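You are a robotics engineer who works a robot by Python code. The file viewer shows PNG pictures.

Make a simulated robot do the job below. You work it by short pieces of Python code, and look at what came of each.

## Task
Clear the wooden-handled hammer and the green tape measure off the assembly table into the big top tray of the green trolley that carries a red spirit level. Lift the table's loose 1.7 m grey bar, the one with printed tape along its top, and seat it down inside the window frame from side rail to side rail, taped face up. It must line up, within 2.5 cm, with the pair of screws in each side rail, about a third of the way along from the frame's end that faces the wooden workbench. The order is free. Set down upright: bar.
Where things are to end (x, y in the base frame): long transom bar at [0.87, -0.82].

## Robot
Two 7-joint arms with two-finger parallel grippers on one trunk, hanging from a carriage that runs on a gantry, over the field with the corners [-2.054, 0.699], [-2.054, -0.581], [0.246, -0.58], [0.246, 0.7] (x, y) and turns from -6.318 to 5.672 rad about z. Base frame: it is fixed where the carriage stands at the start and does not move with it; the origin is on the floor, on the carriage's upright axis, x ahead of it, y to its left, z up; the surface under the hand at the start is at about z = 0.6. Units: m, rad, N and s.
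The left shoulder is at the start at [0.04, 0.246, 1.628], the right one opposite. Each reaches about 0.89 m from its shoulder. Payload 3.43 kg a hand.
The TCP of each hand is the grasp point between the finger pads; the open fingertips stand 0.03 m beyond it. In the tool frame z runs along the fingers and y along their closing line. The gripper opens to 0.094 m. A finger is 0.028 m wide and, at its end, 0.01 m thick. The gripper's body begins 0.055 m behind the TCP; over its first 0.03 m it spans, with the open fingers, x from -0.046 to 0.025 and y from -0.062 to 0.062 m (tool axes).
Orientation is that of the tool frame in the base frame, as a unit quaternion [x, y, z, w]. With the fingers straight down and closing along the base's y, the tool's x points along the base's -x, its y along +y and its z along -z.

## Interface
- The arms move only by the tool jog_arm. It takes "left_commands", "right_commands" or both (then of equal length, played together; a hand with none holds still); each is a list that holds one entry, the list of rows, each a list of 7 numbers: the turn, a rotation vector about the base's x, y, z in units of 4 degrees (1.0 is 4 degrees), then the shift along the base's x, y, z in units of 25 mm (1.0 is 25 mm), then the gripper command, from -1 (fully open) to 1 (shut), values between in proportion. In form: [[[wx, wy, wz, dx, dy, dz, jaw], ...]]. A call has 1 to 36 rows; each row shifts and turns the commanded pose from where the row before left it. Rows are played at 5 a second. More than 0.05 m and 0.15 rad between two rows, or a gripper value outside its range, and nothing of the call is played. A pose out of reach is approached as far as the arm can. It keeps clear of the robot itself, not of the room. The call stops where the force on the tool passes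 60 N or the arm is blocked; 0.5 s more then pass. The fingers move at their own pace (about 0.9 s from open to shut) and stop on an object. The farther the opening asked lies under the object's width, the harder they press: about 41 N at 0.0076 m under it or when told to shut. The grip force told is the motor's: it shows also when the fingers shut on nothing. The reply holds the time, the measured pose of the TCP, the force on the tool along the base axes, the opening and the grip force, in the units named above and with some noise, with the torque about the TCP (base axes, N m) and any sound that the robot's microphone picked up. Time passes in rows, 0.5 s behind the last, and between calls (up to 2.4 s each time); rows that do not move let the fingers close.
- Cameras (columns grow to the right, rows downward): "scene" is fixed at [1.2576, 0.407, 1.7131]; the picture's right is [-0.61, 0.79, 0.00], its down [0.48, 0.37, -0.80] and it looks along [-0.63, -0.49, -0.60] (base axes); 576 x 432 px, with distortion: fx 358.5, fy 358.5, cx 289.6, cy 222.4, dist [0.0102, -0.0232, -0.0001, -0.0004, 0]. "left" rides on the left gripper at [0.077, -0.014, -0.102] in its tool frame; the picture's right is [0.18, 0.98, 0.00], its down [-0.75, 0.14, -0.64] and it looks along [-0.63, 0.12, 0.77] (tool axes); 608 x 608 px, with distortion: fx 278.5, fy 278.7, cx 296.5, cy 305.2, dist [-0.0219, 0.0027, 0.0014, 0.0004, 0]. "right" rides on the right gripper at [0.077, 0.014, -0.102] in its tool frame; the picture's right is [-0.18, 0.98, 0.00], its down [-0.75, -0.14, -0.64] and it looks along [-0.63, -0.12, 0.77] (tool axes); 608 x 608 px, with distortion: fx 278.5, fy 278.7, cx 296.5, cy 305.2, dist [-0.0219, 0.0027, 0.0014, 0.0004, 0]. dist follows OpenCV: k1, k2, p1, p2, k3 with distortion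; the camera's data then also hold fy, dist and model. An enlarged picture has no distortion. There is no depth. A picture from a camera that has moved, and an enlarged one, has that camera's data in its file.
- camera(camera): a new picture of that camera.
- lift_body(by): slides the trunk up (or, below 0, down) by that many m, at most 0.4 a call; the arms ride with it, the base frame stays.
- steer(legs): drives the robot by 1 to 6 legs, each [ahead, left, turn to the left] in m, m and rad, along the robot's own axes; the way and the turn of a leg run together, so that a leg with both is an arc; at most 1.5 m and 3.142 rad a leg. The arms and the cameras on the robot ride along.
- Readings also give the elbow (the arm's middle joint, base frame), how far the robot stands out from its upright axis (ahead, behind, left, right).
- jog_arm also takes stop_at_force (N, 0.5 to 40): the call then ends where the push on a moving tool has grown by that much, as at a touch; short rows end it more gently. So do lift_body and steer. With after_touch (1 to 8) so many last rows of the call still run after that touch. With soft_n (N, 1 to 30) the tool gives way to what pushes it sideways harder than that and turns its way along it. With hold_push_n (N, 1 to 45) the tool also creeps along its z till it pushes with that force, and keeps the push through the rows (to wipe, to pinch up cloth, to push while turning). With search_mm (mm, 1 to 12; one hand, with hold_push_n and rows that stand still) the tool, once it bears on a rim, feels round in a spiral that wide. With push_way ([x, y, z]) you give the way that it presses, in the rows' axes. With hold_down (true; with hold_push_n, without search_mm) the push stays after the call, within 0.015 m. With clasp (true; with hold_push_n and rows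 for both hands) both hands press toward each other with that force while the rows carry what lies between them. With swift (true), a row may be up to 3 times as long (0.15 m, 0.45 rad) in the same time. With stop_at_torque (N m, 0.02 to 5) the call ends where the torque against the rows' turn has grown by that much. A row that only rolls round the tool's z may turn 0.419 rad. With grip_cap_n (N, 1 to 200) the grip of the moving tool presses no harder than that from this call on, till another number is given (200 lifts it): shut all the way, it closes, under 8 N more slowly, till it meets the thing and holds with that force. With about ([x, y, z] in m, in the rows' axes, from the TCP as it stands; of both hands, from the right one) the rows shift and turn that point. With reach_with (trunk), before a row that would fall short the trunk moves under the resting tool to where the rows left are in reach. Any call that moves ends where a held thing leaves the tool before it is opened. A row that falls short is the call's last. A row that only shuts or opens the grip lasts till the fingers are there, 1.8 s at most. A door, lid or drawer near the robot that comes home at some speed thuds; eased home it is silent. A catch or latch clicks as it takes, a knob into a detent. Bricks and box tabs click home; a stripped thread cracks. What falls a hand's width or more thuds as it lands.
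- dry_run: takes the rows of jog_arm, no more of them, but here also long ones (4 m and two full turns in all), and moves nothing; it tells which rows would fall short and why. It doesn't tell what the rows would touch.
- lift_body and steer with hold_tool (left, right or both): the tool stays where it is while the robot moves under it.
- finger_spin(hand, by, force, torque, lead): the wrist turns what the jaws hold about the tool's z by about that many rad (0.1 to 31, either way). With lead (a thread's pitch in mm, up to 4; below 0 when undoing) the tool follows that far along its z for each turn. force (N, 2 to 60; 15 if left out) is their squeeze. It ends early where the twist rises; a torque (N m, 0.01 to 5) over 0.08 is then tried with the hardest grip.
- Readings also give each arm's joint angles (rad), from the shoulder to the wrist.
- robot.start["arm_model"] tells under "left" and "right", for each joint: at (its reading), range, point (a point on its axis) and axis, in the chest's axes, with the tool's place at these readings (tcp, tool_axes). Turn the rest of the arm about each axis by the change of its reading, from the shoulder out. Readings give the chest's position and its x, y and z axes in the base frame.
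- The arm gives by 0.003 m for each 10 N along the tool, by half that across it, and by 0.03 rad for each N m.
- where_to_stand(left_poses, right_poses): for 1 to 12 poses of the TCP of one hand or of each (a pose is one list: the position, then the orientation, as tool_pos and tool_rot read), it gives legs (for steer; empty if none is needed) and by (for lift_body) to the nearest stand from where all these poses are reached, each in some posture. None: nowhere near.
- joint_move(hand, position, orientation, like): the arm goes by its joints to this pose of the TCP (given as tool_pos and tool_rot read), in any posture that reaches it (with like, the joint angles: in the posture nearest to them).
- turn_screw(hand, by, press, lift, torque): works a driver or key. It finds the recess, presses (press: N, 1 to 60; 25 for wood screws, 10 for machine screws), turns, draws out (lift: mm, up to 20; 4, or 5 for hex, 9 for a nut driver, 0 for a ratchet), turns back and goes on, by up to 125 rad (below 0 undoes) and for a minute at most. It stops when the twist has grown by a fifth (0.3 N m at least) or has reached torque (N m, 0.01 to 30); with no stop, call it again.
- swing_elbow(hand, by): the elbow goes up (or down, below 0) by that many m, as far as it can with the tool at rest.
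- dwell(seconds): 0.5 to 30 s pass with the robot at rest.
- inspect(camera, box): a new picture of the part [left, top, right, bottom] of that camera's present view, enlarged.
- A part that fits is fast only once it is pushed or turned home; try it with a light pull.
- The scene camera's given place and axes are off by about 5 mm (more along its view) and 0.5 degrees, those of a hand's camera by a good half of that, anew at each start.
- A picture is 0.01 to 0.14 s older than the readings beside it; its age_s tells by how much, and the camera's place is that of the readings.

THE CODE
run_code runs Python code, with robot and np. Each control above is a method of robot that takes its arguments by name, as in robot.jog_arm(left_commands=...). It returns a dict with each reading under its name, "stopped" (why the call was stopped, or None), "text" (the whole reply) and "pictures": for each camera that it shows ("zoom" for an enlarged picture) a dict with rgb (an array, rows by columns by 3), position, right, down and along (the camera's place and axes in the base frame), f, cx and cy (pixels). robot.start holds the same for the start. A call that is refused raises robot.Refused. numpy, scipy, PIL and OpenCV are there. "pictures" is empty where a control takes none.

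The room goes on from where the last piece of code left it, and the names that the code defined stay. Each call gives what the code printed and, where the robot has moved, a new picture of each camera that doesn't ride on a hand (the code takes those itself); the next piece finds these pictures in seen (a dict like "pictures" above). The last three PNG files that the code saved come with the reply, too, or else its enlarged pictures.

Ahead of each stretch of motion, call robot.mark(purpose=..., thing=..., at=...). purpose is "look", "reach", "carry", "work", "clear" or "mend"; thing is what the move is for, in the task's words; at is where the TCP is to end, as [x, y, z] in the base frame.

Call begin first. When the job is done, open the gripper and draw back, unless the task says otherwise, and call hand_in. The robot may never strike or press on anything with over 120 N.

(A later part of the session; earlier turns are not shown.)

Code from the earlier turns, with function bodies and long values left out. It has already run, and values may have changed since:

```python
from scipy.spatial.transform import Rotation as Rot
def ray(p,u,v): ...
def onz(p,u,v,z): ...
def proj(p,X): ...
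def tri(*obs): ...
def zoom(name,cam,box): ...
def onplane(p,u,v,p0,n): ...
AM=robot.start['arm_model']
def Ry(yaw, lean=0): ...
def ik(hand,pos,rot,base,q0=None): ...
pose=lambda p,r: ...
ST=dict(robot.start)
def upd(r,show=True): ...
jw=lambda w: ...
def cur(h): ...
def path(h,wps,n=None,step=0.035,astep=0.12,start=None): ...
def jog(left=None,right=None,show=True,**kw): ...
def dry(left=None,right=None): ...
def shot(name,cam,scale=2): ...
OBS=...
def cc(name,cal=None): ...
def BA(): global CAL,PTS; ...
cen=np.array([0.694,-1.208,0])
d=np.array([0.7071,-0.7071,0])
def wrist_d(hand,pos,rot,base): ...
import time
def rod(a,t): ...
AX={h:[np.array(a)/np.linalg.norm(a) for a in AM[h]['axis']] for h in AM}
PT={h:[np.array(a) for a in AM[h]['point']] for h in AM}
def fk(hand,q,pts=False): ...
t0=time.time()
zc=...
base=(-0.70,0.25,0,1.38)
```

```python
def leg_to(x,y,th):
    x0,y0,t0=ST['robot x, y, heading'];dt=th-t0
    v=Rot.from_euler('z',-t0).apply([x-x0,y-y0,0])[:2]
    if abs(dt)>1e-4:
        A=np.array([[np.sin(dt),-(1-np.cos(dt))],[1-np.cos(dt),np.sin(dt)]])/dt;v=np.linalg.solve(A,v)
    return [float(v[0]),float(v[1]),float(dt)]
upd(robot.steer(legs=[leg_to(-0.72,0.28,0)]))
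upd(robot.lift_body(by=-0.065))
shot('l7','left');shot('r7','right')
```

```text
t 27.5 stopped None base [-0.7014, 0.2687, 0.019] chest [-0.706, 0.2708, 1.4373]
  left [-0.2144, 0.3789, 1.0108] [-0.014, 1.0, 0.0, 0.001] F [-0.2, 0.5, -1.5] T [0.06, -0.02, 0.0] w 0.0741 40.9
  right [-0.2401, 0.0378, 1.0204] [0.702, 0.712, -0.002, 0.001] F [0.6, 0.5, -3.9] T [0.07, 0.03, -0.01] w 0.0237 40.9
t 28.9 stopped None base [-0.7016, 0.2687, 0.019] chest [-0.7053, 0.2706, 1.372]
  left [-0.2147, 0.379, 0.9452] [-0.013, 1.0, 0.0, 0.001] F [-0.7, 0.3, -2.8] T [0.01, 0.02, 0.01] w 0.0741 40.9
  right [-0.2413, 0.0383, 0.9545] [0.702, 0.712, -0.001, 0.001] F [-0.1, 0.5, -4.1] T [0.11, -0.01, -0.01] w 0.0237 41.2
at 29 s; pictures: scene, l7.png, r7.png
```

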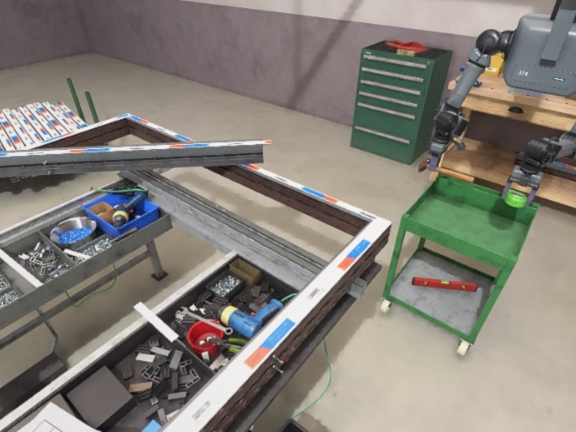

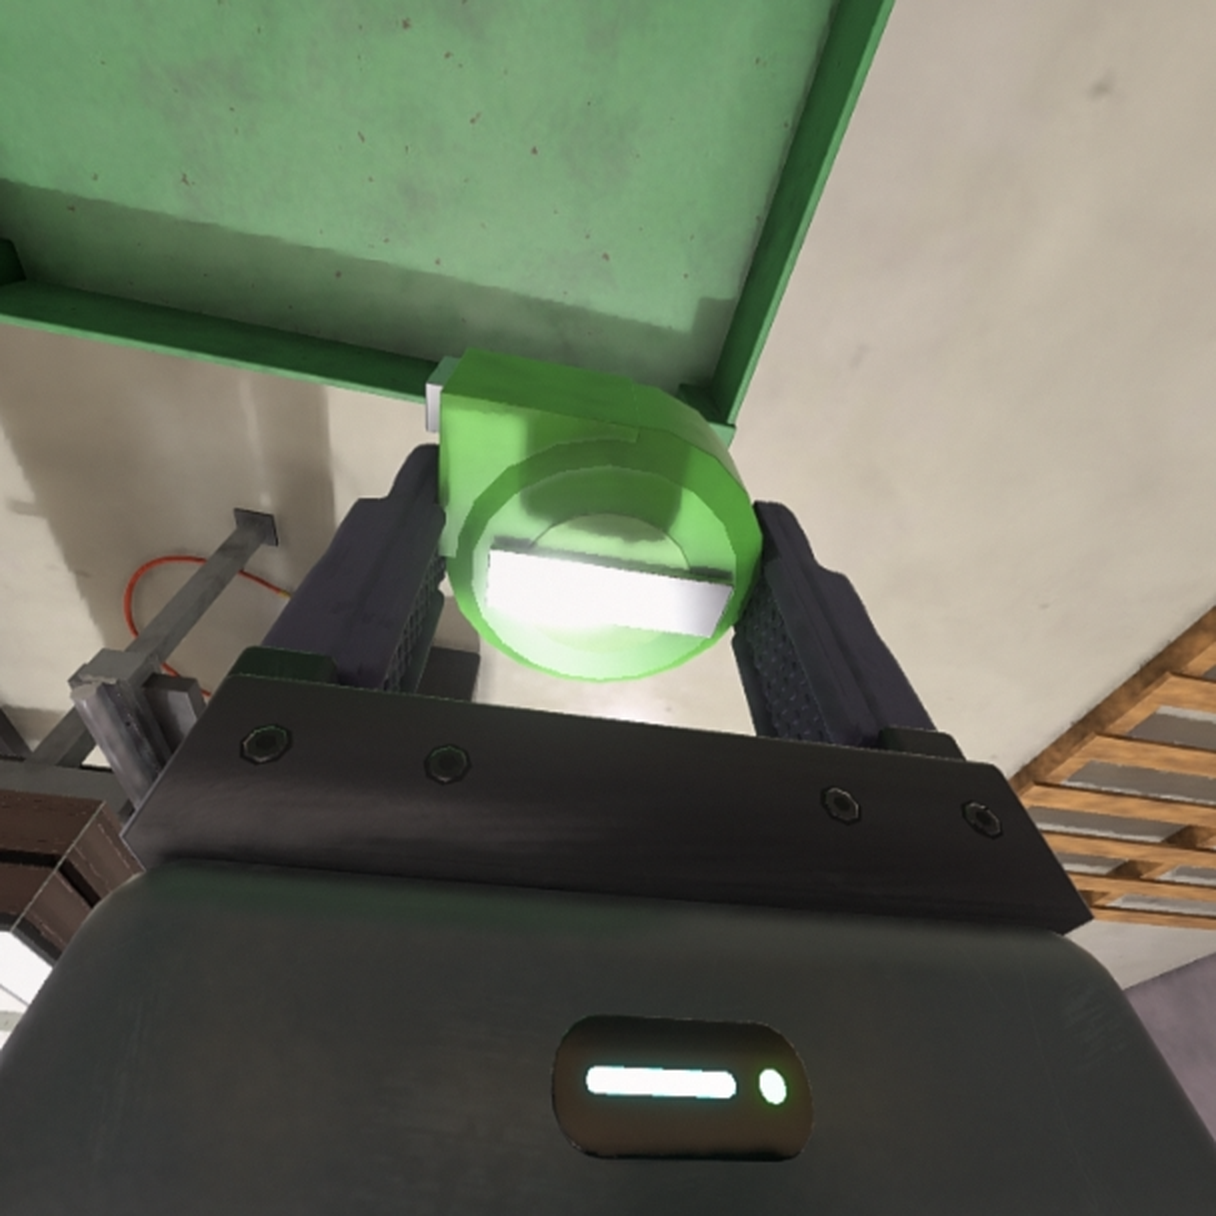

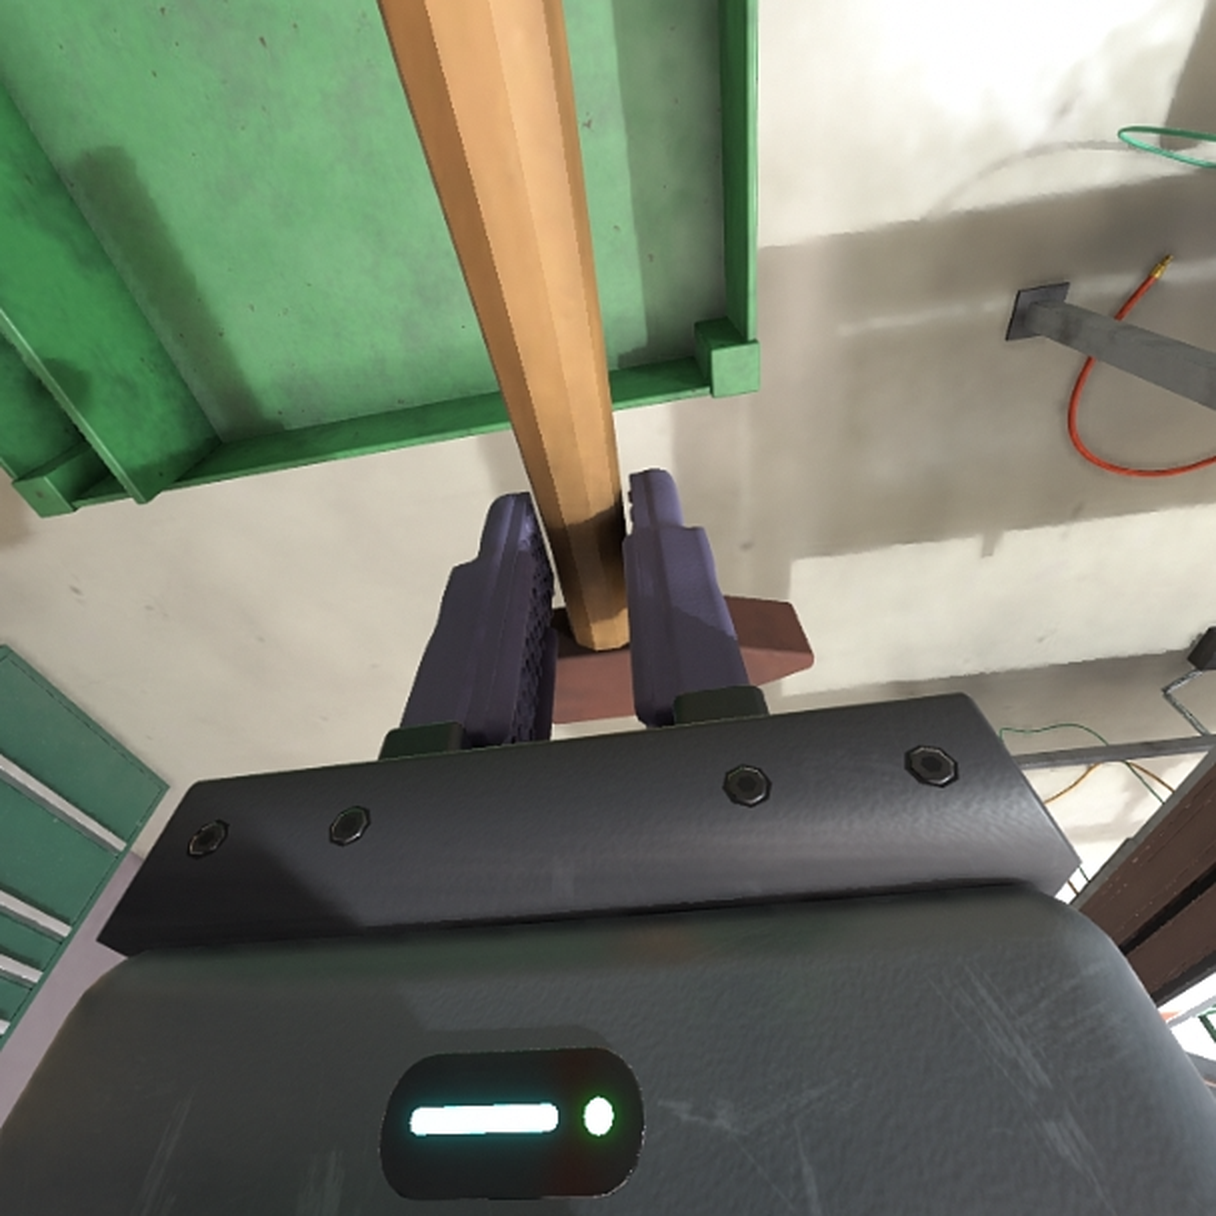

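```python
OBS['t_fl']=[('s_tray',137,104),('r7',111,221)]
OBS['t_c1']=[('s_tray',24,194),('r7',379.5,195)]
OBS['t_c2']=[('s_tray',169,33),('r7',20.5,258.5)]
OBS['t_sp']=[('l7',92,89),('r7',293,61.5)]
BA()
for k in ['t_fl','t_c1','t_c2','t_sp','sc1h','blue_in']:print(k,PTS[k])
lw=[([-0.32,0.362,0.80],Ry(0),1),([-0.34,0.36,0.655],Ry(0),1)]
rw=[([-0.34,0.085,0.80],Ry(-90),1),([-0.37,0.09,0.655],Ry(-90),1)]
Lr=path('left',lw,n=14);Rr=path('right',rw,n=14);dry(Lr,Rr)
zoom('s_seat','scene',[225,310,315,385]);zoom('s_end3','scene',[215,128,285,181])
```

```text
[[ 0.0021 -0.0017  0.0001 -0.008  -0.0044 -0.0083]
 [-0.0005  0.0024 -0.0002  0.0002 -0.003  -0.0002]
 [ 0.0031  0.      0.0007 -0.0013 -0.0063 -0.0029]] 28.311519223377445
t_fl [-0.5451 -0.0103  0.6417]
t_c1 [-0.1448 -0.0198  0.702 ]
t_c2 [-0.6696 -0.0212  0.7019]
t_sp [-0.2277  0.126   0.6357]
sc1h [0.8696 0.0819 0.8751]
blue_in [0.7687 0.0195 0.9046]
every row is in reach
s_seat (435, 576, 3) 2083.9 401.6 -509.0
s_end3 (435, 576, 3) 2947.0 613.1 775.0
at 29 s; pictures: scene, s_seat.png, s_end3.png
```

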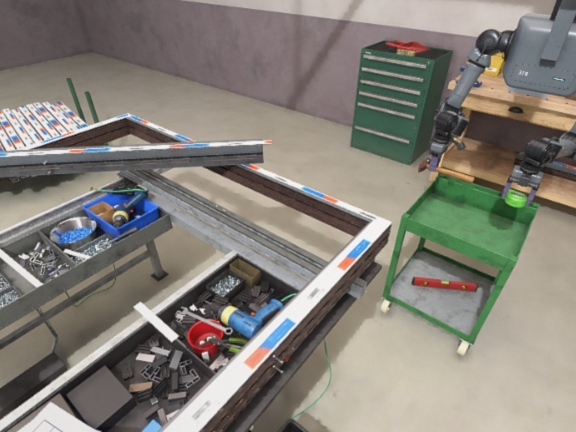

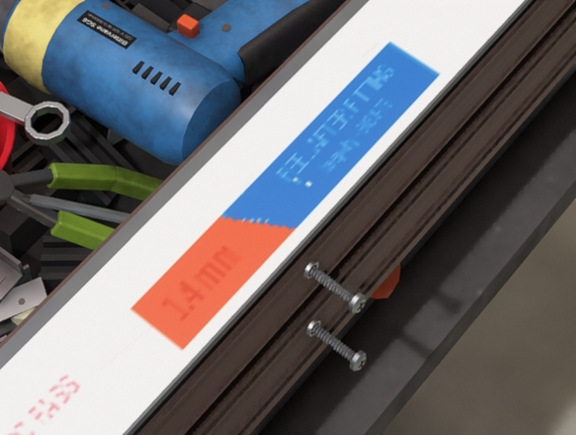

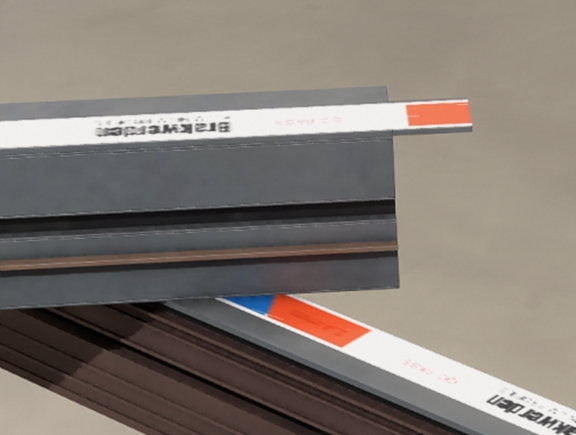

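```python
robot.mark(purpose='carry',thing='hammer and green tape measure into the big top tray',at=[-0.34,0.36,0.67])
lw=[([-0.32,0.362,0.81],Ry(0),1),([-0.335,0.36,0.69],Ry(0),1)]
rw=[([-0.335,0.085,0.81],Ry(-90),1),([-0.355,0.09,0.688],Ry(-90),1)]
jog(path('left',lw,n=13),path('right',rw,n=13))
jog(left=[[0,0,0,0,0,-0.12,1]]*12,stop_at_force=3.5)
jog(right=[[0,0,0,0,0,-0.12,1]]*12,stop_at_force=4)
zoom('s_tray2','scene',[395,150,550,275])
```

```text
t 32.7 stopped None base [-0.7016, 0.2687, 0.019] chest [-0.7053, 0.2705, 1.3718]
  left [-0.3311, 0.3589, 0.6891] [-0.001, 1.0, 0.001, 0.001] F [-0.5, 0.2, -2.0] T [0.03, -0.01, 0.01] w 0.0741 40.5
  right [-0.3551, 0.0916, 0.6881] [0.708, 0.707, 0.0, 0.0] F [0.6, -0.7, -3.8] T [0.09, -0.03, 0.02] w 0.0237 40.9
  > left joints allow a turn about the tool's z of: [5.76, -1.047]
  > right joints allow a turn about the tool's z of: [0.0, -6.283]
t 35.0 stopped stopped in row 9 (left hand): the force on the tool changed by as much as was asked; the commanded pose now lies on the row's line, as far along as the tool got base [-0.7016, 0.2687, 0.019] chest [-0.7053, 0.2705, 1.3718]
  left [-0.3341, 0.3607, 0.6704] [-0.001, 1.0, 0.001, 0.001] F [-0.1, -0.6, -2.0] T [-0.02, 0.0, -0.02] w 0.0741 41.3
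  right [-0.355, 0.0917, 0.6882] [0.708, 0.707, 0.0, 0.0] F [0.2, 0.8, -4.3] T [0.08, 0.02, 0.06] w 0.0237 40.9
  > left joints allow a turn about the tool's z of: [5.76, -0.873]
  > stopped in row 9 (left hand): the force on the tool changed by as much as was asked; the commanded pose now lies on the row's line, as far along as the tool got
t 37.2 stopped stopped in row 8 (right hand): the force on the tool changed by as much as was asked; the commanded pose now lies on the row's line, as far along as the tool got base [-0.7016, 0.2687, 0.019] chest [-0.7054, 0.2705, 1.3721]
  left [-0.3341, 0.3605, 0.6705] [-0.001, 1.0, 0.001, 0.001] F [-0.1, -0.4, -2.6] T [0.0, -0.02, 0.02] w 0.0741 41.1
  right [-0.3546, 0.0923, 0.6687] [0.707, 0.707, 0.0, 0.0] F [0.6, -0.5, -3.7] T [0.09, -0.02, 0.0] w 0.0237 40.5
  > right joints allow a turn about the tool's z of: [0.0, -6.283]
  > stopped in row 8 (right hand): the force on the tool changed by as much as was asked; the commanded pose now lies on the row's line, as far along as the tool got
s_tray2 (435, 576, 3) 1245.9 -348.8 252.0
at 37 s; pictures: scene, s_tray2.png
```

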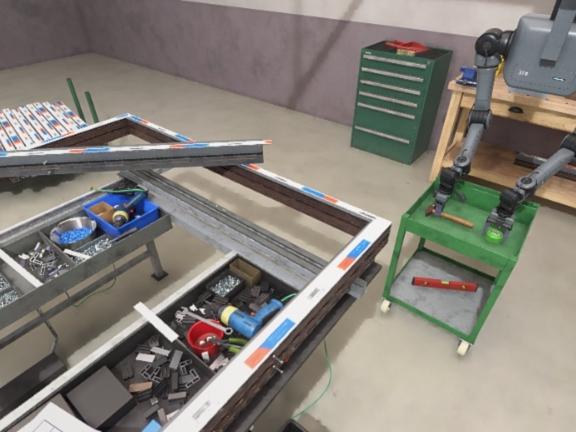

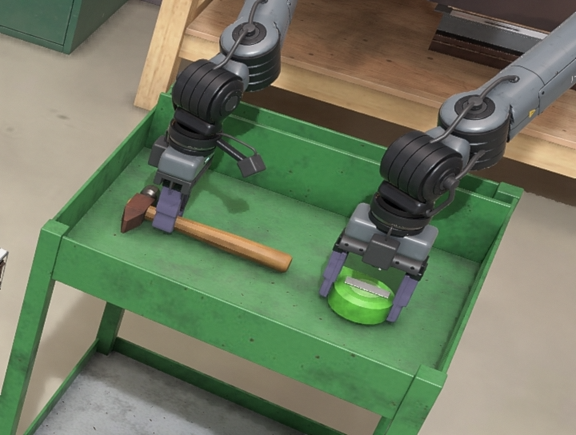

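```python
STAND=(0.244,-0.578,-0.58);LEAN=-20
def carry_pose(p,r,frm,to):
    Rr=Rot.from_euler('z',to[2]-frm[2]);return Rr.apply(np.array(p)-[frm[0],frm[1],0])+[to[0],to[1],0],Rr*r
here=(ST['chest position'][0],ST['chest position'][1],ST['robot x, y, heading'][2])
pl,rl=carry_pose(cen-0.345*d+[0,0,1.10],Ry(-45,LEAN),STAND,here)
pr,rr=carry_pose(cen-0.04*d+[0,0,1.10],Ry(-45,LEAN),STAND,here)
print(pl,pr,ik('left',pl,rl,here+(1.372,)),ik('right',pr,rr,here+(1.372,)))
robot.mark(purpose='clear',thing='hammer and green tape measure',at=[float(v) for v in pl])
jog([[0,0,0,0,0,0,-1]],[[0,0,0,0,0,0,jw(0.055)]])
lw=[([-0.334,0.36,0.78],Ry(0),-1),(pl,rl,-1)]
rw=[([-0.354,0.092,0.78],Ry(-90),jw(0.07)),(pr,rr,-1)]
Lr=path('left',lw,n=19);Rr=path('right',rw,n=19);print(np.abs(Lr).max(0),np.linalg.norm(np.array(Lr)[:,3:6],axis=1).max(),np.linalg.norm(np.array(Rr)[:,3:6],axis=1).max());dry(Lr,Rr)
```

```text
[-0.3176  0.0678  1.1   ] [-0.0178  0.0113  1.1   ] (array([ 0.4942, -0.3647, -1.0173,  1.6014, -0.0631, -1.9311,  0.9198]), np.float64(5.782230490087521e-06)) (array([ 0.7167,  0.0673, -0.0766,  1.3433,  0.1428, -1.7177,  0.0987]), np.float64(2.119529010361976e-06))
t 38.6 stopped None base [-0.7016, 0.2687, 0.019] chest [-0.7051, 0.2704, 1.3721]
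  left [-0.334, 0.3605, 0.6705] [-0.001, 1.0, 0.001, 0.001] F [-0.8, 0.1, -0.1] T [-0.01, 0.0, -0.02] w 0.0939 0.0
  right [-0.3541, 0.0924, 0.6687] [0.707, 0.707, 0.0, 0.0] F [0.2, 0.1, 0.1] T [0.0, 0.01, -0.03] w 0.0546 0.0
  > left joints allow a turn about the tool's z of: [5.76, -0.873]
  > right joints allow a turn about the tool's z of: [0.0, -6.283]
[0.0507 0.5936 0.3054 0.0778 1.3778 1.2725 1.    ] 1.566747858599474 1.7539557575127702
left hand would fall short: row 17, 18, 19 (row 17: the arm would meet the robot's body; short by 0.019 m and 0.017 rad; another posture of the arm reaches the last pose; with reach_with the robot looks for a place from which the rows are in reach)
at 39 s; pictures: scene
```

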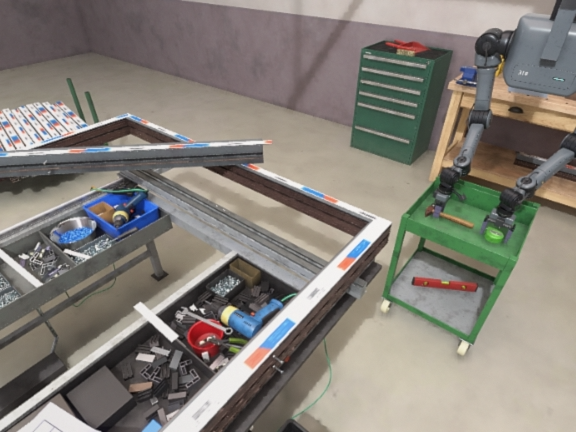

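```python
def plan(th,sl,sr,ll,lr,show=False):
    S_=(0.244,-0.578,th);cp=lambda p,r:carry_pose(p,r,S_,here)
    pl,rl=cp(cen+(sl-0.03)*d+[0,0,1.09],Ry(-45,ll));pr,rr=cp(cen+(sr-0.03)*d+[0,0,1.09],Ry(-45,lr))
    gl,_=cp(cen+sl*d+[0,0,0.982],Ry(-45,ll));gr,_=cp(cen+sr*d+[0,0,0.982],Ry(-45,lr))
    L1=path('left',[([-0.334,0.36,0.78],Ry(0),-1),(pl,rl,-1)],n=19);R1=path('right',[([-0.354,0.092,0.78],Ry(-90),jw(0.07)),(pr,rr,-1)],n=19)
    L2=path('left',[(gl,rl,-1)],n=5,start=(pl,rl));R2=path('right',[(gr,rr,-1)],n=5,start=(pr,rr))
    t=robot.dry_run(left_commands=[L1+L2],right_commands=[R1+R2])['text']
    print(th,sl,sr,ll,lr,t.replace('with reach_with the robot looks for a place from which the rows are in reach','')[:330]);return L1,R1
for a in [(-0.65,-0.30,0.0,-20,-20),(-0.7,-0.30,0.0,-20,-20),(-0.65,-0.34,0.0,-20,-20),(-0.62,-0.34,0.02,-20,-20),(-0.58,-0.38,0.02,-20,-20),(-0.65,-0.3,0.02,-25,-22),(-0.7,-0.27,0.01,-22,-22)]:plan(*a)
```

```text
-0.65 -0.3 0.0 -20 -20 left hand would fall short: row 17, 18, 19, 20, 21, 22, 23, 24 (row 17: the arm would meet the robot's body; short by 0.006 m and 0.0 rad; another posture of the arm reaches the last pose; )
-0.7 -0.3 0.0 -20 -20 left hand would fall short: row 17, 18, 19, 20, 21, 22, 23, 24 (row 17: the arm would meet the robot's body; short by 0.007 m and 0.0 rad; another posture of the arm reaches the last pose; )
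-0.65 -0.34 0.0 -20 -20 left hand would fall short: row 17, 18, 19 (row 17: the arm would meet the other arm; short by 0.003 m and 0.0 rad; another posture of the arm reaches the last pose; )
right hand would fall short: row 18, 19 (row 18: the arm would meet the other arm; short by 0.013 m and 0.052 rad; another posture of the arm reaches the last pos
-0.62 -0.34 0.02 -20 -20 left hand would fall short: row 17, 18, 19, 20, 21, 22, 23, 24 (row 17: the arm would meet the robot's body; short by 0.005 m and 0.0 rad; another posture of the arm reaches the last pose; )
right hand would fall short: row 19 (row 19: the arm would meet the other arm; short by 0.011 m and 0.035 rad; another posture of the arm r
-0.58 -0.38 0.02 -20 -20 left hand would fall short: row 17, 18, 19, 20, 21, 22, 23, 24 (row 17: the arm would meet the robot's body; short by 0.037 m and 0.035 rad; the last pose is in reach with the trunk moved by -0.05 m; )
-0.65 -0.3 0.02 -25 -22 left hand would fall short: row 17, 18, 19, 20, 21, 22, 23, 24 (row 17: the arm would meet the robot's body; short by 0.003 m and 0.0 rad; another posture of the arm reaches the last pose; )
-0.7 -0.27 0.01 -22 -22 left hand would fall short: row 17, 18, 19, 20, 21, 22, 23, 24 (row 17: the arm would meet the robot's body; short by 0.014 m and 0.017 rad; another posture of the arm reaches the last pose; )
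at 39 s; pictures: scene
```

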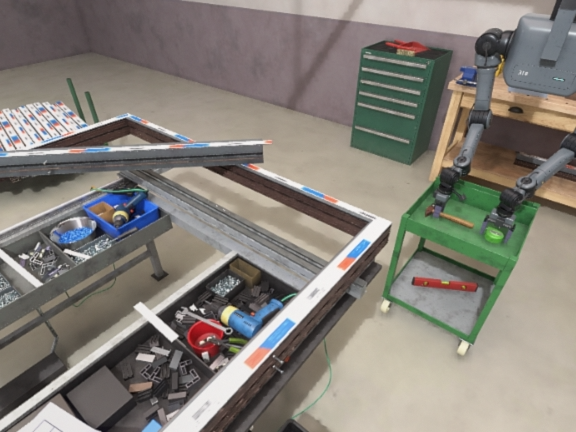

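```python
STAND=(0.235,-0.48,0.08)
cen=np.array([0.689,-1.203,0])
cp=lambda p,r:carry_pose(p,r,STAND,here)
pl,rl=cp([0.84,-0.008,1.15],Ry(0,-12));pr,rr=cp(cen+[0,0,1.10],Ry(-45))
print(pl,pr,ik('left',pl,rl,here+(1.372,)),ik('right',pr,rr,here+(1.372,)))
L1=path('left',[([-0.33,0.362,0.79],Ry(0),-1),(pl,rl,-1)],n=20);R1=path('right',[([-0.35,0.09,0.79],Ry(-90),jw(0.07)),(pr,rr,-1)],n=20)
g=cp(cen+[0,0,0.978],Ry(-45));u=cp(cen+[0,0,1.02],Ry(-45));f1=cp([0.87,-0.82,1.02],Ry(-90));f2=cp([0.87,-0.82,0.875],Ry(-90))
R2_=path('right',[(*g,-1)],n=3,start=(pr,rr))+path('right',[(*u,-1)],n=1,start=g)+path('right',[(*f1,-1)],n=8,start=u)+path('right',[(*f2,-1)],n=3,start=f1)
print([np.linalg.norm(np.array(x)[:,3:6],axis=1).max() for x in (L1,R1)])
t=robot.dry_run(left_commands=[L1+[[0,0,0,0,0,0,-1]]*len(R2_)],right_commands=[R1+R2_])['text'];print(t)
print((np.cumsum(np.array(R1)[:,3:6],0)*.025+cur('right')[0])[:8])
if t.startswith('every row'):
    jog(L1,R1);print(ST['left_elbow'],ST['right_elbow'],ST['left_joint angles'],ST['right_joint angles'])
    zoom('s_tray3','scene',[395,160,550,275])
```

```text
[-0.0728  0.7047  1.15  ] [-0.2963 -0.4788  1.1   ] (array([ 0.83  ,  0.1372,  0.374 ,  1.3175, -0.2492, -1.9606, -0.2291]), np.float64(5.3228641750920755e-06)) (array([ 0.5769,  0.6868,  0.7071,  1.1117,  0.1255, -1.9791, -0.1913]), np.float64(2.664192721899055e-06))
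[np.float64(1.9646546254513462), np.float64(2.473033056444799)]
left hand would fall short: row 10, 11, 12, 13, 14, 15, 16, 17, 18, 19, 20, 21, 22, 23, 24, 25, 26, 27, 28, 29, 30, 31, 32, 33, 34, 35 (row 10: the arm would meet the robot's body; short by 0.022 m and 0.0 rad; another posture of the arm reaches the last pose; with reach_with the robot looks for a place from which the rows are in reach)
right hand would fall short: row 11, 12, 13, 14, 15, 16, 17, 18, 19, 20, 21, 22, 23 (row 11: joint 6 at its end (1 is at the shoulder); short by 0.039 m and 0.035 rad; another posture of the arm reaches the last pose; with reach_with the robot looks for a place from which the rows are in reach)
[[-0.3536  0.0923  0.6871]
 [-0.3527  0.0919  0.724 ]
 [-0.3512  0.0909  0.7663]
 [-0.3494  0.0894  0.799 ]
 [-0.3474  0.0839  0.8283]
 [-0.3452  0.0733  0.8573]
 [-0.3428  0.0579  0.8856]
 [-0.3402  0.0376  0.9132]]
at 39 s; pictures: scene
```

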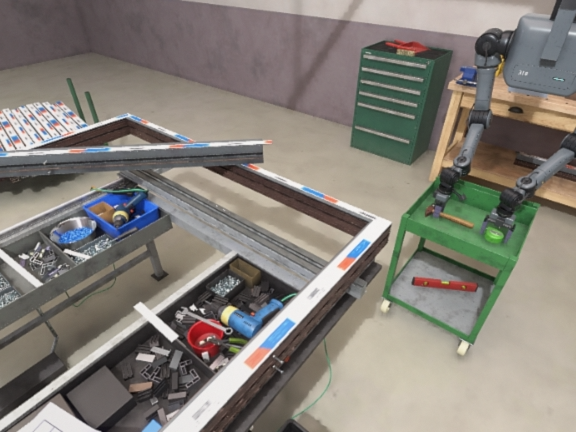

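```python
pl,rl=cp([0.86,-0.008,1.14],Ry(0,-15));pr,rr=cp(cen-0.0*d+[0,0,1.10],Ry(-45,-12))
L1=path('left',[([-0.325,0.362,0.76],Ry(0),-1),([-0.19,0.50,0.93],Ry(0,-8),-1),(pl,rl,-1)],n=24)
R1=path('right',[([-0.348,0.09,0.76],Ry(-90),jw(0.07)),([-0.27,-0.15,0.91],Ry(-78,-6),-1),(pr,rr,-1)],n=24)
R2_=path('right',[(*g,-1)],n=2,start=(pr,rr))+path('right',[(*u,-1)],n=1,start=g)+path('right',[(*f1,-1)],n=6,start=u)+path('right',[(*f2,-1)],n=3,start=f1)
mx=[np.linalg.norm(np.array(x)[:,3:6],axis=1).max() for x in (L1,R1)];print(mx)
t=robot.dry_run(left_commands=[L1+[[0,0,0,0,0,0,-1]]*len(R2_)],right_commands=[R1+R2_])['text'];print(t)
if t.startswith('every row') and max(mx)<2:
    jog(L1,R1);print(ST['left_elbow'],ST['right_elbow'],ST['left_joint angles'],ST['right_joint angles'])
    zoom('s_tray3','scene',[395,160,550,275])
```

```text
[np.float64(1.357052473629375), np.float64(1.6402563155365812)]
left hand would fall short: row 17, 18, 19, 20, 21, 22, 23, 24, 25, 26, 27, 28, 29, 30, 31, 32, 33, 34, 35, 36 (row 17: the arm would meet the robot's body; short by 0.019 m and 0.0 rad; another posture of the arm reaches the last pose; with reach_with the robot looks for a place from which the rows are in reach)
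at 39 s; pictures: scene
```

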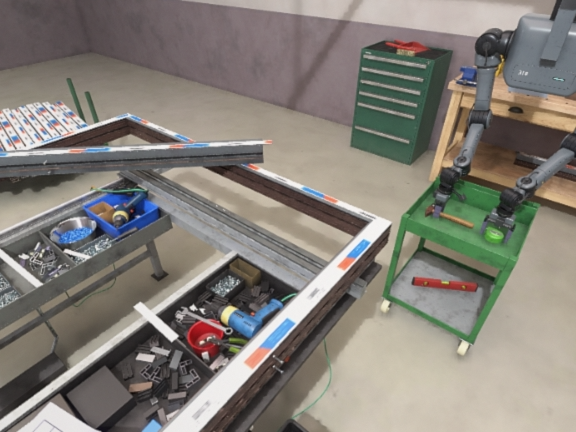

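```python
print(ST['left_joint angles'],ST['left_elbow'],ST['right_joint angles'],ST['right_elbow'])
def tl(wps,n=24):
    L=path('left',wps,n=n);t=robot.dry_run(left_commands=[L],right_commands=[R1])['text'];print([np.round(w[0],2) for w in wps[1:]],t[:200]);return L
w0=([-0.325,0.362,0.76],Ry(0),-1)
for mid,ml in [([-0.15,0.42,0.93],-8),([-0.13,0.52,0.93],-12),([-0.2,0.62,0.9],-10)]:
    tl([w0,(mid,Ry(0,ml),-1),(pl,rl,-1)])
for tgt,ln in [([0.86,-0.2,1.12],-12),([0.87,-0.1,1.12],-15),([0.88,-0.008,1.11],-15),([0.88,-0.008,1.13],-25)]:
    p_,r_=cp(tgt,Ry(0,ln));tl([w0,([-0.15,0.45,0.93],Ry(0,-10),-1),(p_,r_,-1)])
```

```text
[0.068, -0.019, -0.473, 1.079, -0.026, -1.147, 0.48] [-0.6182, 0.4961, 1.0361] [-0.098, -0.182, -0.012, 1.237, 0.412, -1.107, 1.213] [-0.6629, 0.0861, 1.038]
[array([-0.15,  0.42,  0.93]), array([-0.05,  0.7 ,  1.14])] left hand would fall short: row 20, 21, 22, 23, 24 (row 20: the arm would meet the robot's body; short by 0.008 m and 0.0 rad; another posture of the arm reaches the last pose; with reach_with the rob
[array([-0.13,  0.52,  0.93]), array([-0.05,  0.7 ,  1.14])] every row is in reach
[array([-0.2 ,  0.62,  0.9 ]), array([-0.05,  0.7 ,  1.14])] every row is in reach
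[array([-0.15,  0.45,  0.93]), array([-0.06,  0.51,  1.12])] left hand would fall short: row 22, 23, 24 (row 22: the arm would meet the robot's body; short by 0.009 m and 0.0 rad; another posture of the arm reaches the last pose; with reach_with the robot looks
[array([-0.15,  0.45,  0.93]), array([-0.05,  0.61,  1.12])] every row is in reach
[array([-0.15,  0.45,  0.93]), array([-0.03,  0.7 ,  1.11])] every row is in reach
[array([-0.15,  0.45,  0.93]), array([-0.03,  0.7 ,  1.13])] every row is in reach
at 39 s; pictures: scene
```

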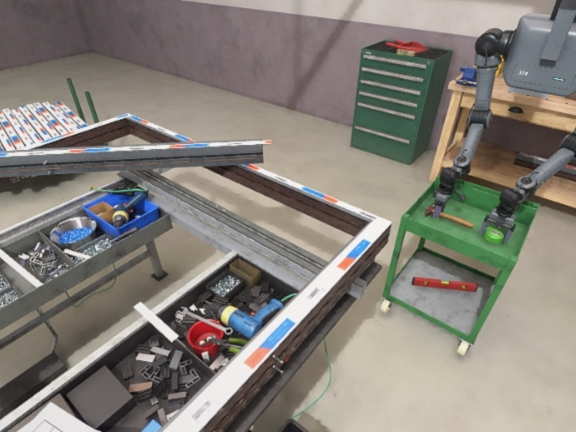

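```python
pl,rl=cp([0.88,-0.008,1.13],Ry(0,-15))
L1=path('left',[w0,([-0.14,0.52,0.93],Ry(0,-11),-1),(pl,rl,-1)],n=22)
R1=path('right',[([-0.348,0.09,0.76],Ry(-90),jw(0.07)),([-0.27,-0.15,0.91],Ry(-78,-6),-1),(pr,rr,-1)],n=22)
t=robot.dry_run(left_commands=[L1],right_commands=[R1])['text'];print(t)
if t.startswith('every row'):
    robot.mark(purpose='clear',thing='hammer and green tape measure',at=[float(v) for v in pr])
    jog(L1,R1);print(ST['left_elbow'],ST['right_elbow'],ST['left_joint angles'],ST['right_joint angles'])
    zoom('s_tray3','scene',[395,160,550,275]);shot('r8','right')
```

```text
every row is in reach
t 45.3 stopped None base [-0.7016, 0.2688, 0.019] chest [-0.7053, 0.2705, 1.3725]
  left [-0.0343, 0.7018, 1.129] [0.03, 0.991, -0.004, 0.131] F [-0.3, 0.3, -0.1] T [-0.01, -0.02, -0.01] w 0.0939 0.0
  right [-0.2966, -0.4794, 1.0992] [0.41, 0.906, -0.044, 0.094] F [-0.1, -0.7, 0.5] T [-0.02, 0.04, 0.02] w 0.0914 0.1
  > left joints allow a turn about the tool's z of: [3.84, 0.0]
  > right joints allow a turn about the tool's z of: [4.014, 0.0]
[-0.3968, 0.5874, 1.1761] [-0.479, -0.181, 1.1735] [0.862, 0.166, 0.262, 1.166, 0.026, -1.791, -0.41] [0.674, 0.581, 1.1, 1.171, -1.051, -1.927, 0.668]
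s_tray3 (435, 576, 3) 1326.6 -390.1 235.7
at 45 s; pictures: scene, s_tray3.png, r8.png
```

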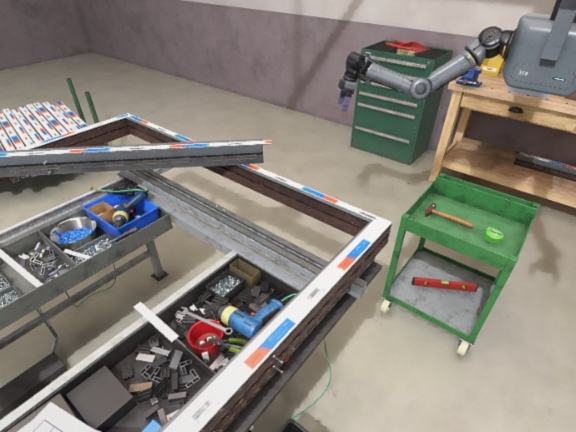

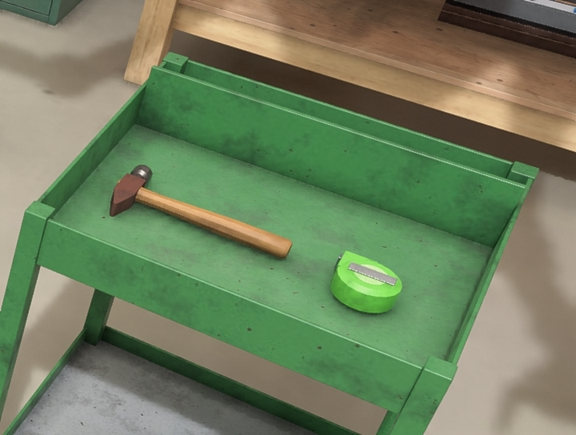

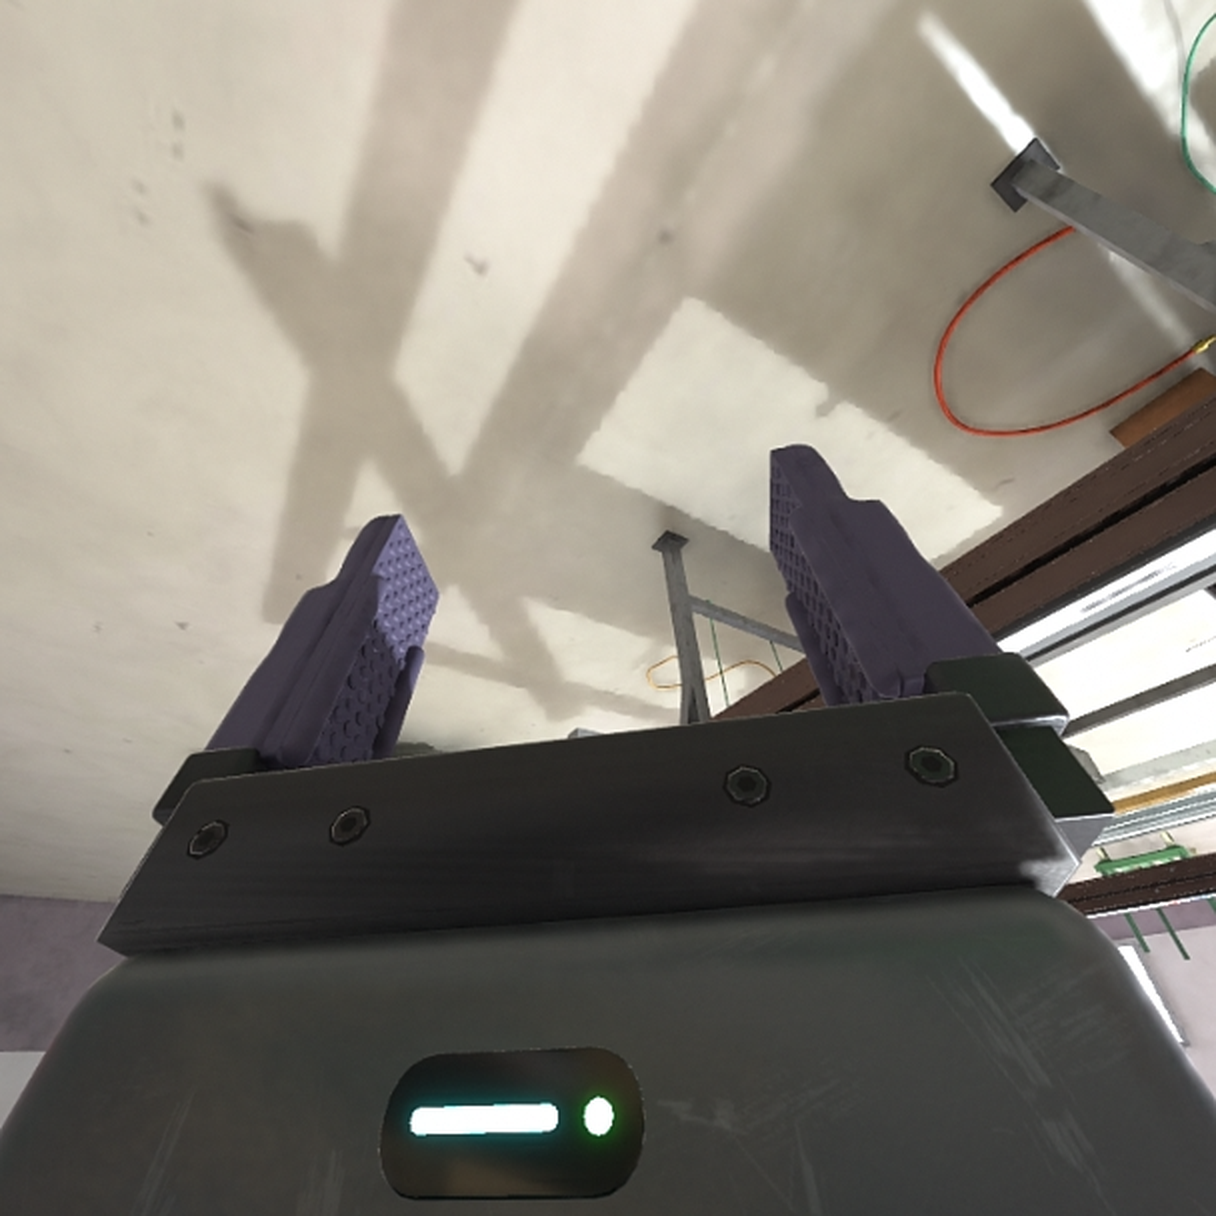

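```python
robot.mark(purpose='reach',thing='long grey bar',at=[0.689,-1.203,0.98])
upd(robot.steer(legs=[leg_to(0.244,-0.485,0.08)]))
print(ST['left_elbow'],ST['right_elbow'])
shot('l9','left');shot('r9','right');zoom('r_far9','right',[220,290,380,400])
```

```text
t 51.2 stopped None base [0.2317, -0.4787, 0.076] chest [0.2334, -0.4805, 1.3726]
  left [0.88, -0.0123, 1.1293] [0.002, 0.991, 0.0, 0.132] F [-0.1, -0.2, 0.4] T [0.01, -0.01, -0.05] w 0.0939 0.1
  right [0.6859, -1.204, 1.1017] [0.384, 0.917, -0.042, 0.096] F [0.2, -0.5, 0.7] T [-0.01, 0.0, 0.01] w 0.0914 0.1
[0.5202, -0.1459, 1.1783] [0.487, -0.9156, 1.171]
r_far9 (608, 608, 3) 1054.8 290.7 152.9
at 51 s; pictures: scene, l9.png, r9.png, r_far9.png
```

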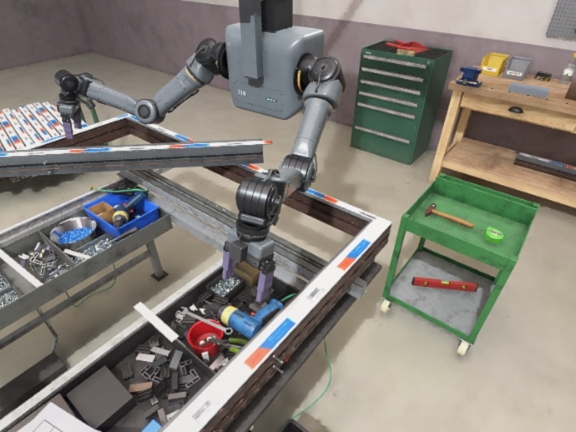

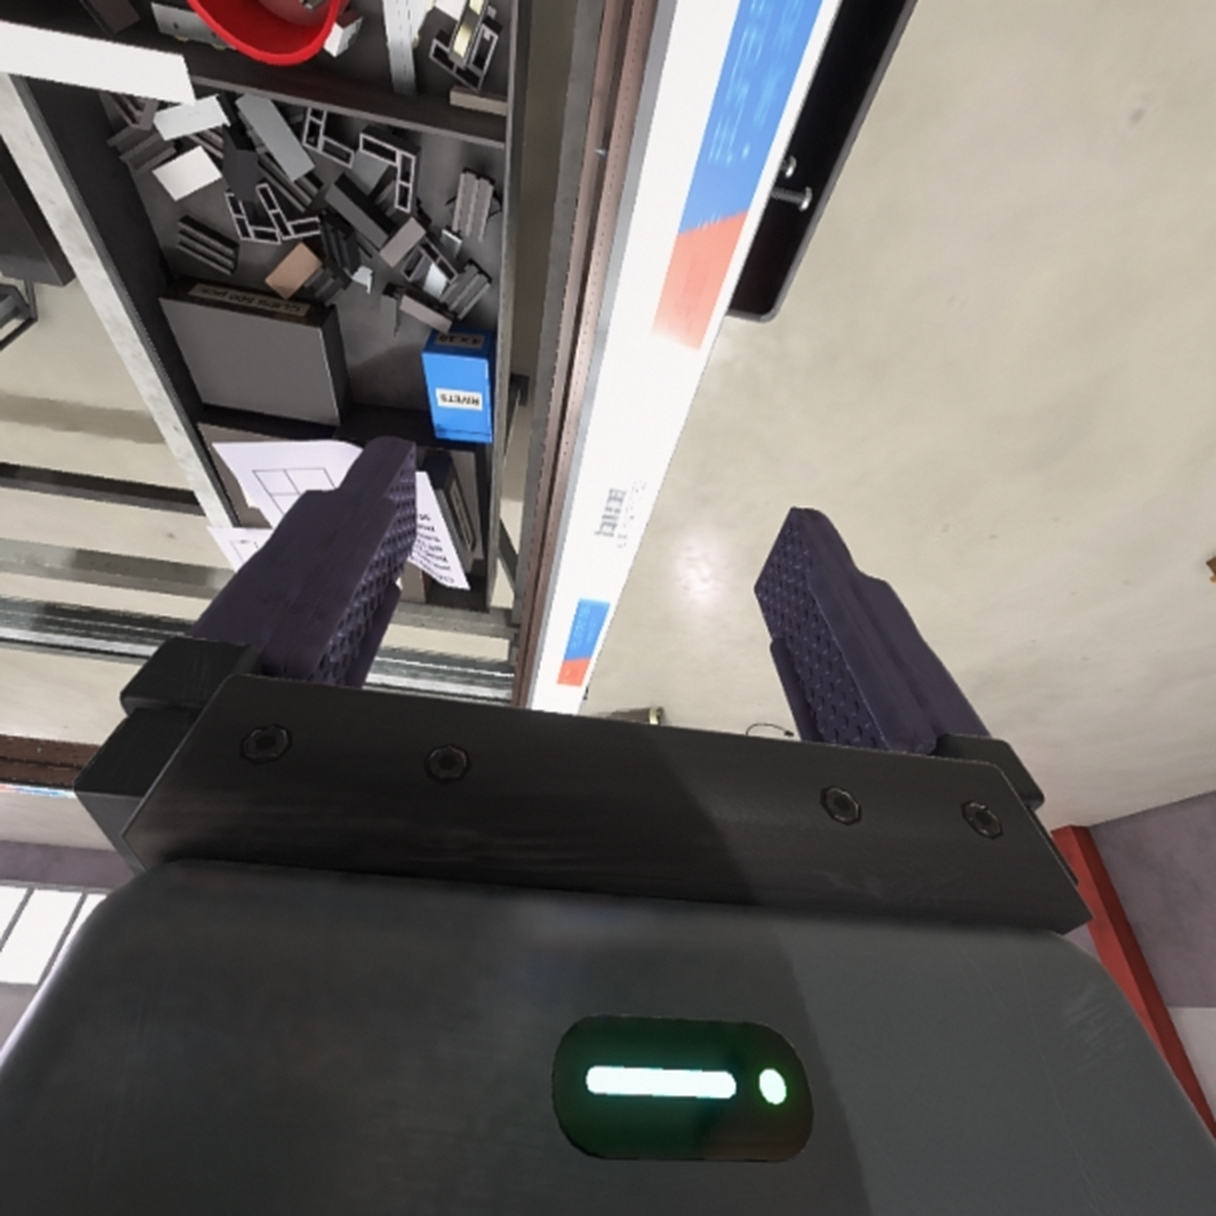

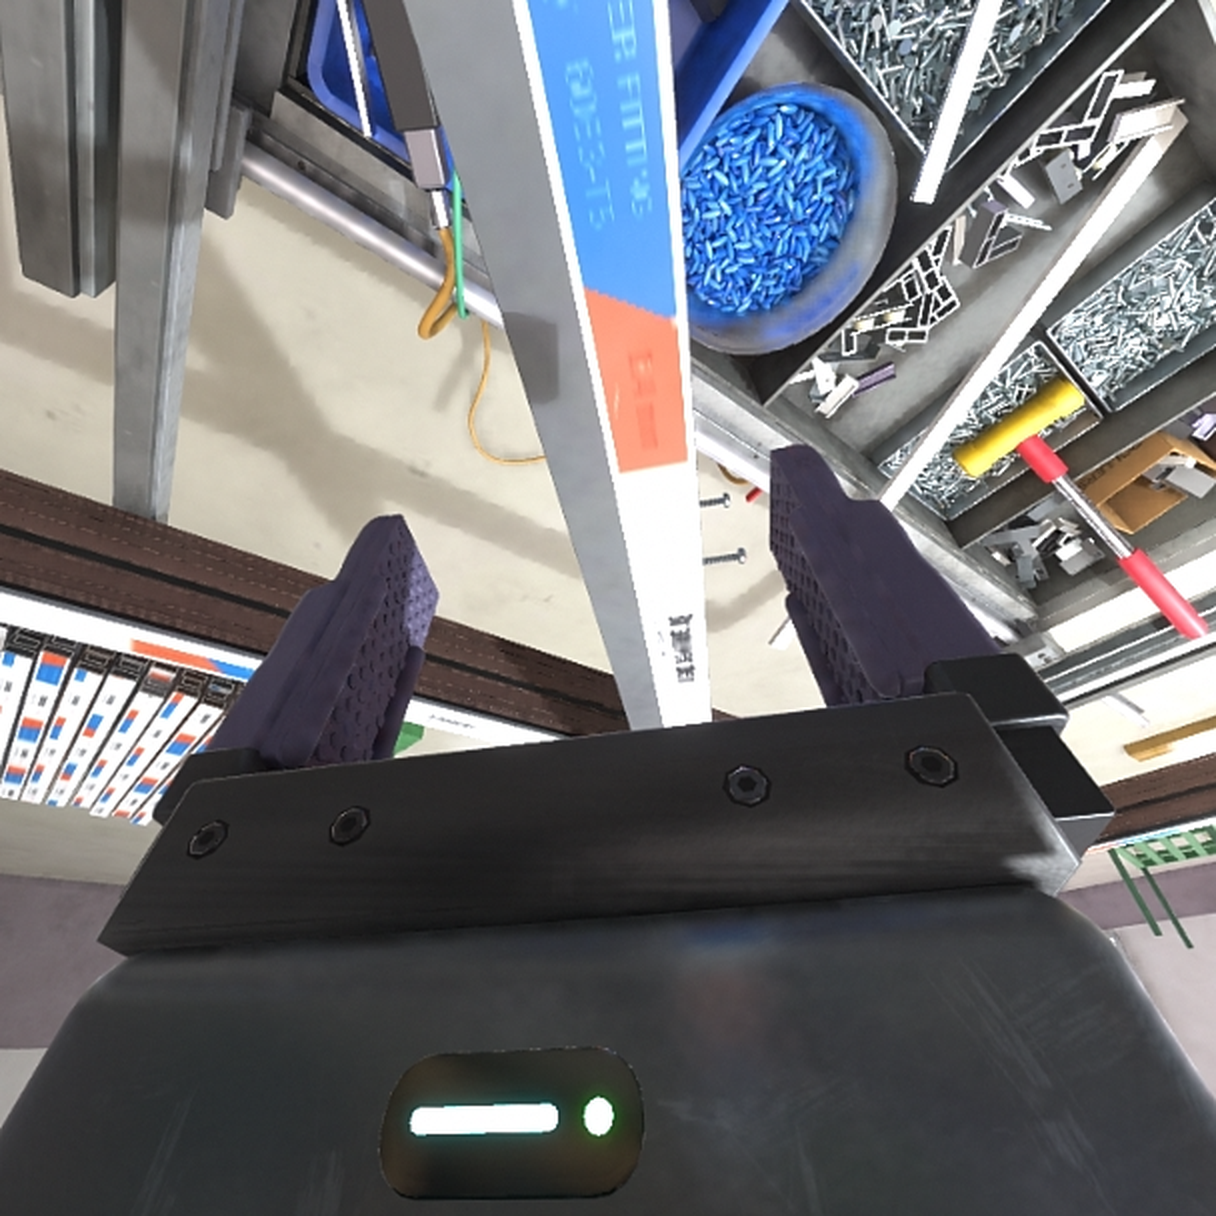

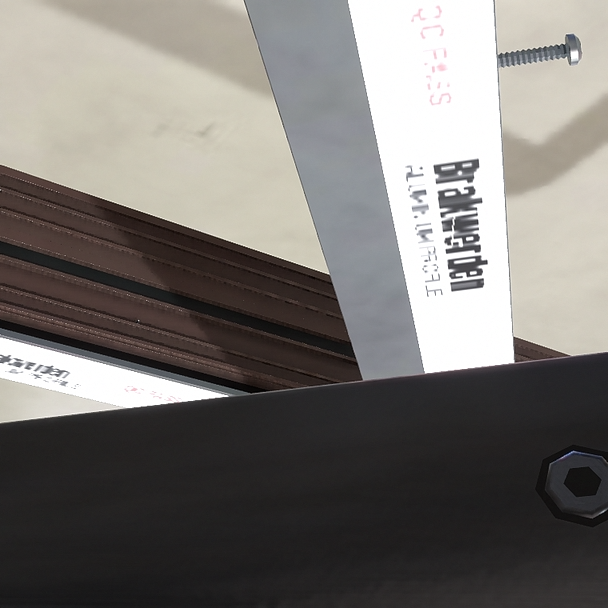

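```python
OBS['bs1']=[('s_barscrew',321,210),('r_far9',574,50)];OBS['bs2']=[('s_barscrew',353,278),('r9',363.7,250)]
OBS['bo1']=[('s_barscrew',499,112),('r9',309.2,236)];OBS['bo2']=[('s_barscrew',484,132),('r9',343.2,231)]
OBS['tip']=[('l_rail',222,297),('r1',567,410),('l9',297.7,75.7)]
OBS['sc1h']+=[('l9',403,99)]
BA()
for k in ['bs1','bs2','bo1','bo2','sc1h','tip','blue_in']:print(k,PTS[k])
zt=PTS['blue_in'][2];zb=1.003
C=cc('r9');C2=cc('r_far9')
eL=np.array([onz(C,403/2,0,zb),onz(C,547/2,460/2,zb),onz(C2,243,0,zb),onz(C2,362,379,zb)])
eR=np.array([onz(C,669/2,0,zb),onz(C,690/2,350/2,zb),onz(C2,495,0,zb),onz(C2,515,360,zb)])
print(eL,eR)
for e in(eL,eR):
    v=e[-1]-e[0];print(np.degrees(np.arctan2(v[1],v[0])))
E=cc('s_end3');print('end',onz(E,399,288,zt),onz(E,392,131,zb),onz(E,387,86,zb),onz(E,473,127,zb))
print('far outer',onz(cc('s_bar'),462,89,zt),onz(cc('s_bar'),110,202,zt),'near outer',onz(cc('s_corner'),401,154,zt))
print('far rail hand cam: white inner',onz(C,0,592/2,zt),onz(C2,0,335,zt),onz(C2,230,398,zt),'outer',onz(C,0,622/2,zt),onz(C2,0,374,zt),onz(C2,125,409,zt))
zoom('r_rail9','right',[0,225,130,355]);zoom('l_rail9','left',[260,20,420,180]);zoom('s_grip','scene',[20,95,130,190])
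```

```text
big h2 s_ham [-2.2119  0.5774]
  big ring l4 [ 0.3039 -2.5926]
[[-0.0008 -0.0021  0.0046 -0.0086 -0.0021 -0.0087]
 [-0.0015  0.0019 -0.0006 -0.     -0.003  -0.    ]
 [ 0.0035 -0.0004  0.0013 -0.0012 -0.0073 -0.0022]] 33.35948095774826
bs1 [ 0.8306 -1.2586  0.9695]
bs2 [ 0.8304 -1.2583  0.9227]
bo1 [ 0.7239 -1.2313  1.001 ]
bo2 [ 0.743  -1.2122  1.0012]
sc1h [0.8687 0.0807 0.8756]
tip [ 0.87   -0.0267  0.8752]
blue_in [0.7683 0.0184 0.9047]
[[ 0.608  -1.1517  1.003 ]
 [ 0.6957 -1.2396  1.003 ]
 [ 0.7219 -1.2665  1.003 ]
 [ 0.8632 -1.4084  1.003 ]] [[ 0.6561 -1.1196  1.003 ]
 [ 0.7129 -1.1767  1.003 ]
 [ 0.7712 -1.2351  1.003 ]
 [ 0.9026 -1.3669  1.003 ]]
-45.171963232276845
-45.09571671250683
end [ 0.1511 -0.6174  0.9047] [ 0.1537 -0.6151  1.003 ] [ 0.1122 -0.6559  1.003 ] [ 0.122  -0.5839  1.003 ]
far outer [ 0.1972 -1.6655  0.9047] [ 0.7539 -1.6638  0.9047] near outer [0.1925 0.0543 0.9047]
far rail hand cam: white inner [ 0.4434 -1.6269  0.9047] [ 0.7914 -1.6238  0.9047] [ 0.9376 -1.6275  0.9047] outer [ 0.4384 -1.6741  0.9047] [ 0.8087 -1.6672  0.9047] [ 0.8907 -1.6731  0.9047]
r_rail9 (608, 608, 3) 1241.4 1356.4 375.9
l_rail9 (608, 608, 3) 1011.5 142.0 1065.3
s_grip (435, 576, 3) 1634.4 1267.6 582.5
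at 51 s; pictures: r_rail9.png, l_rail9.png, s_grip.png
```

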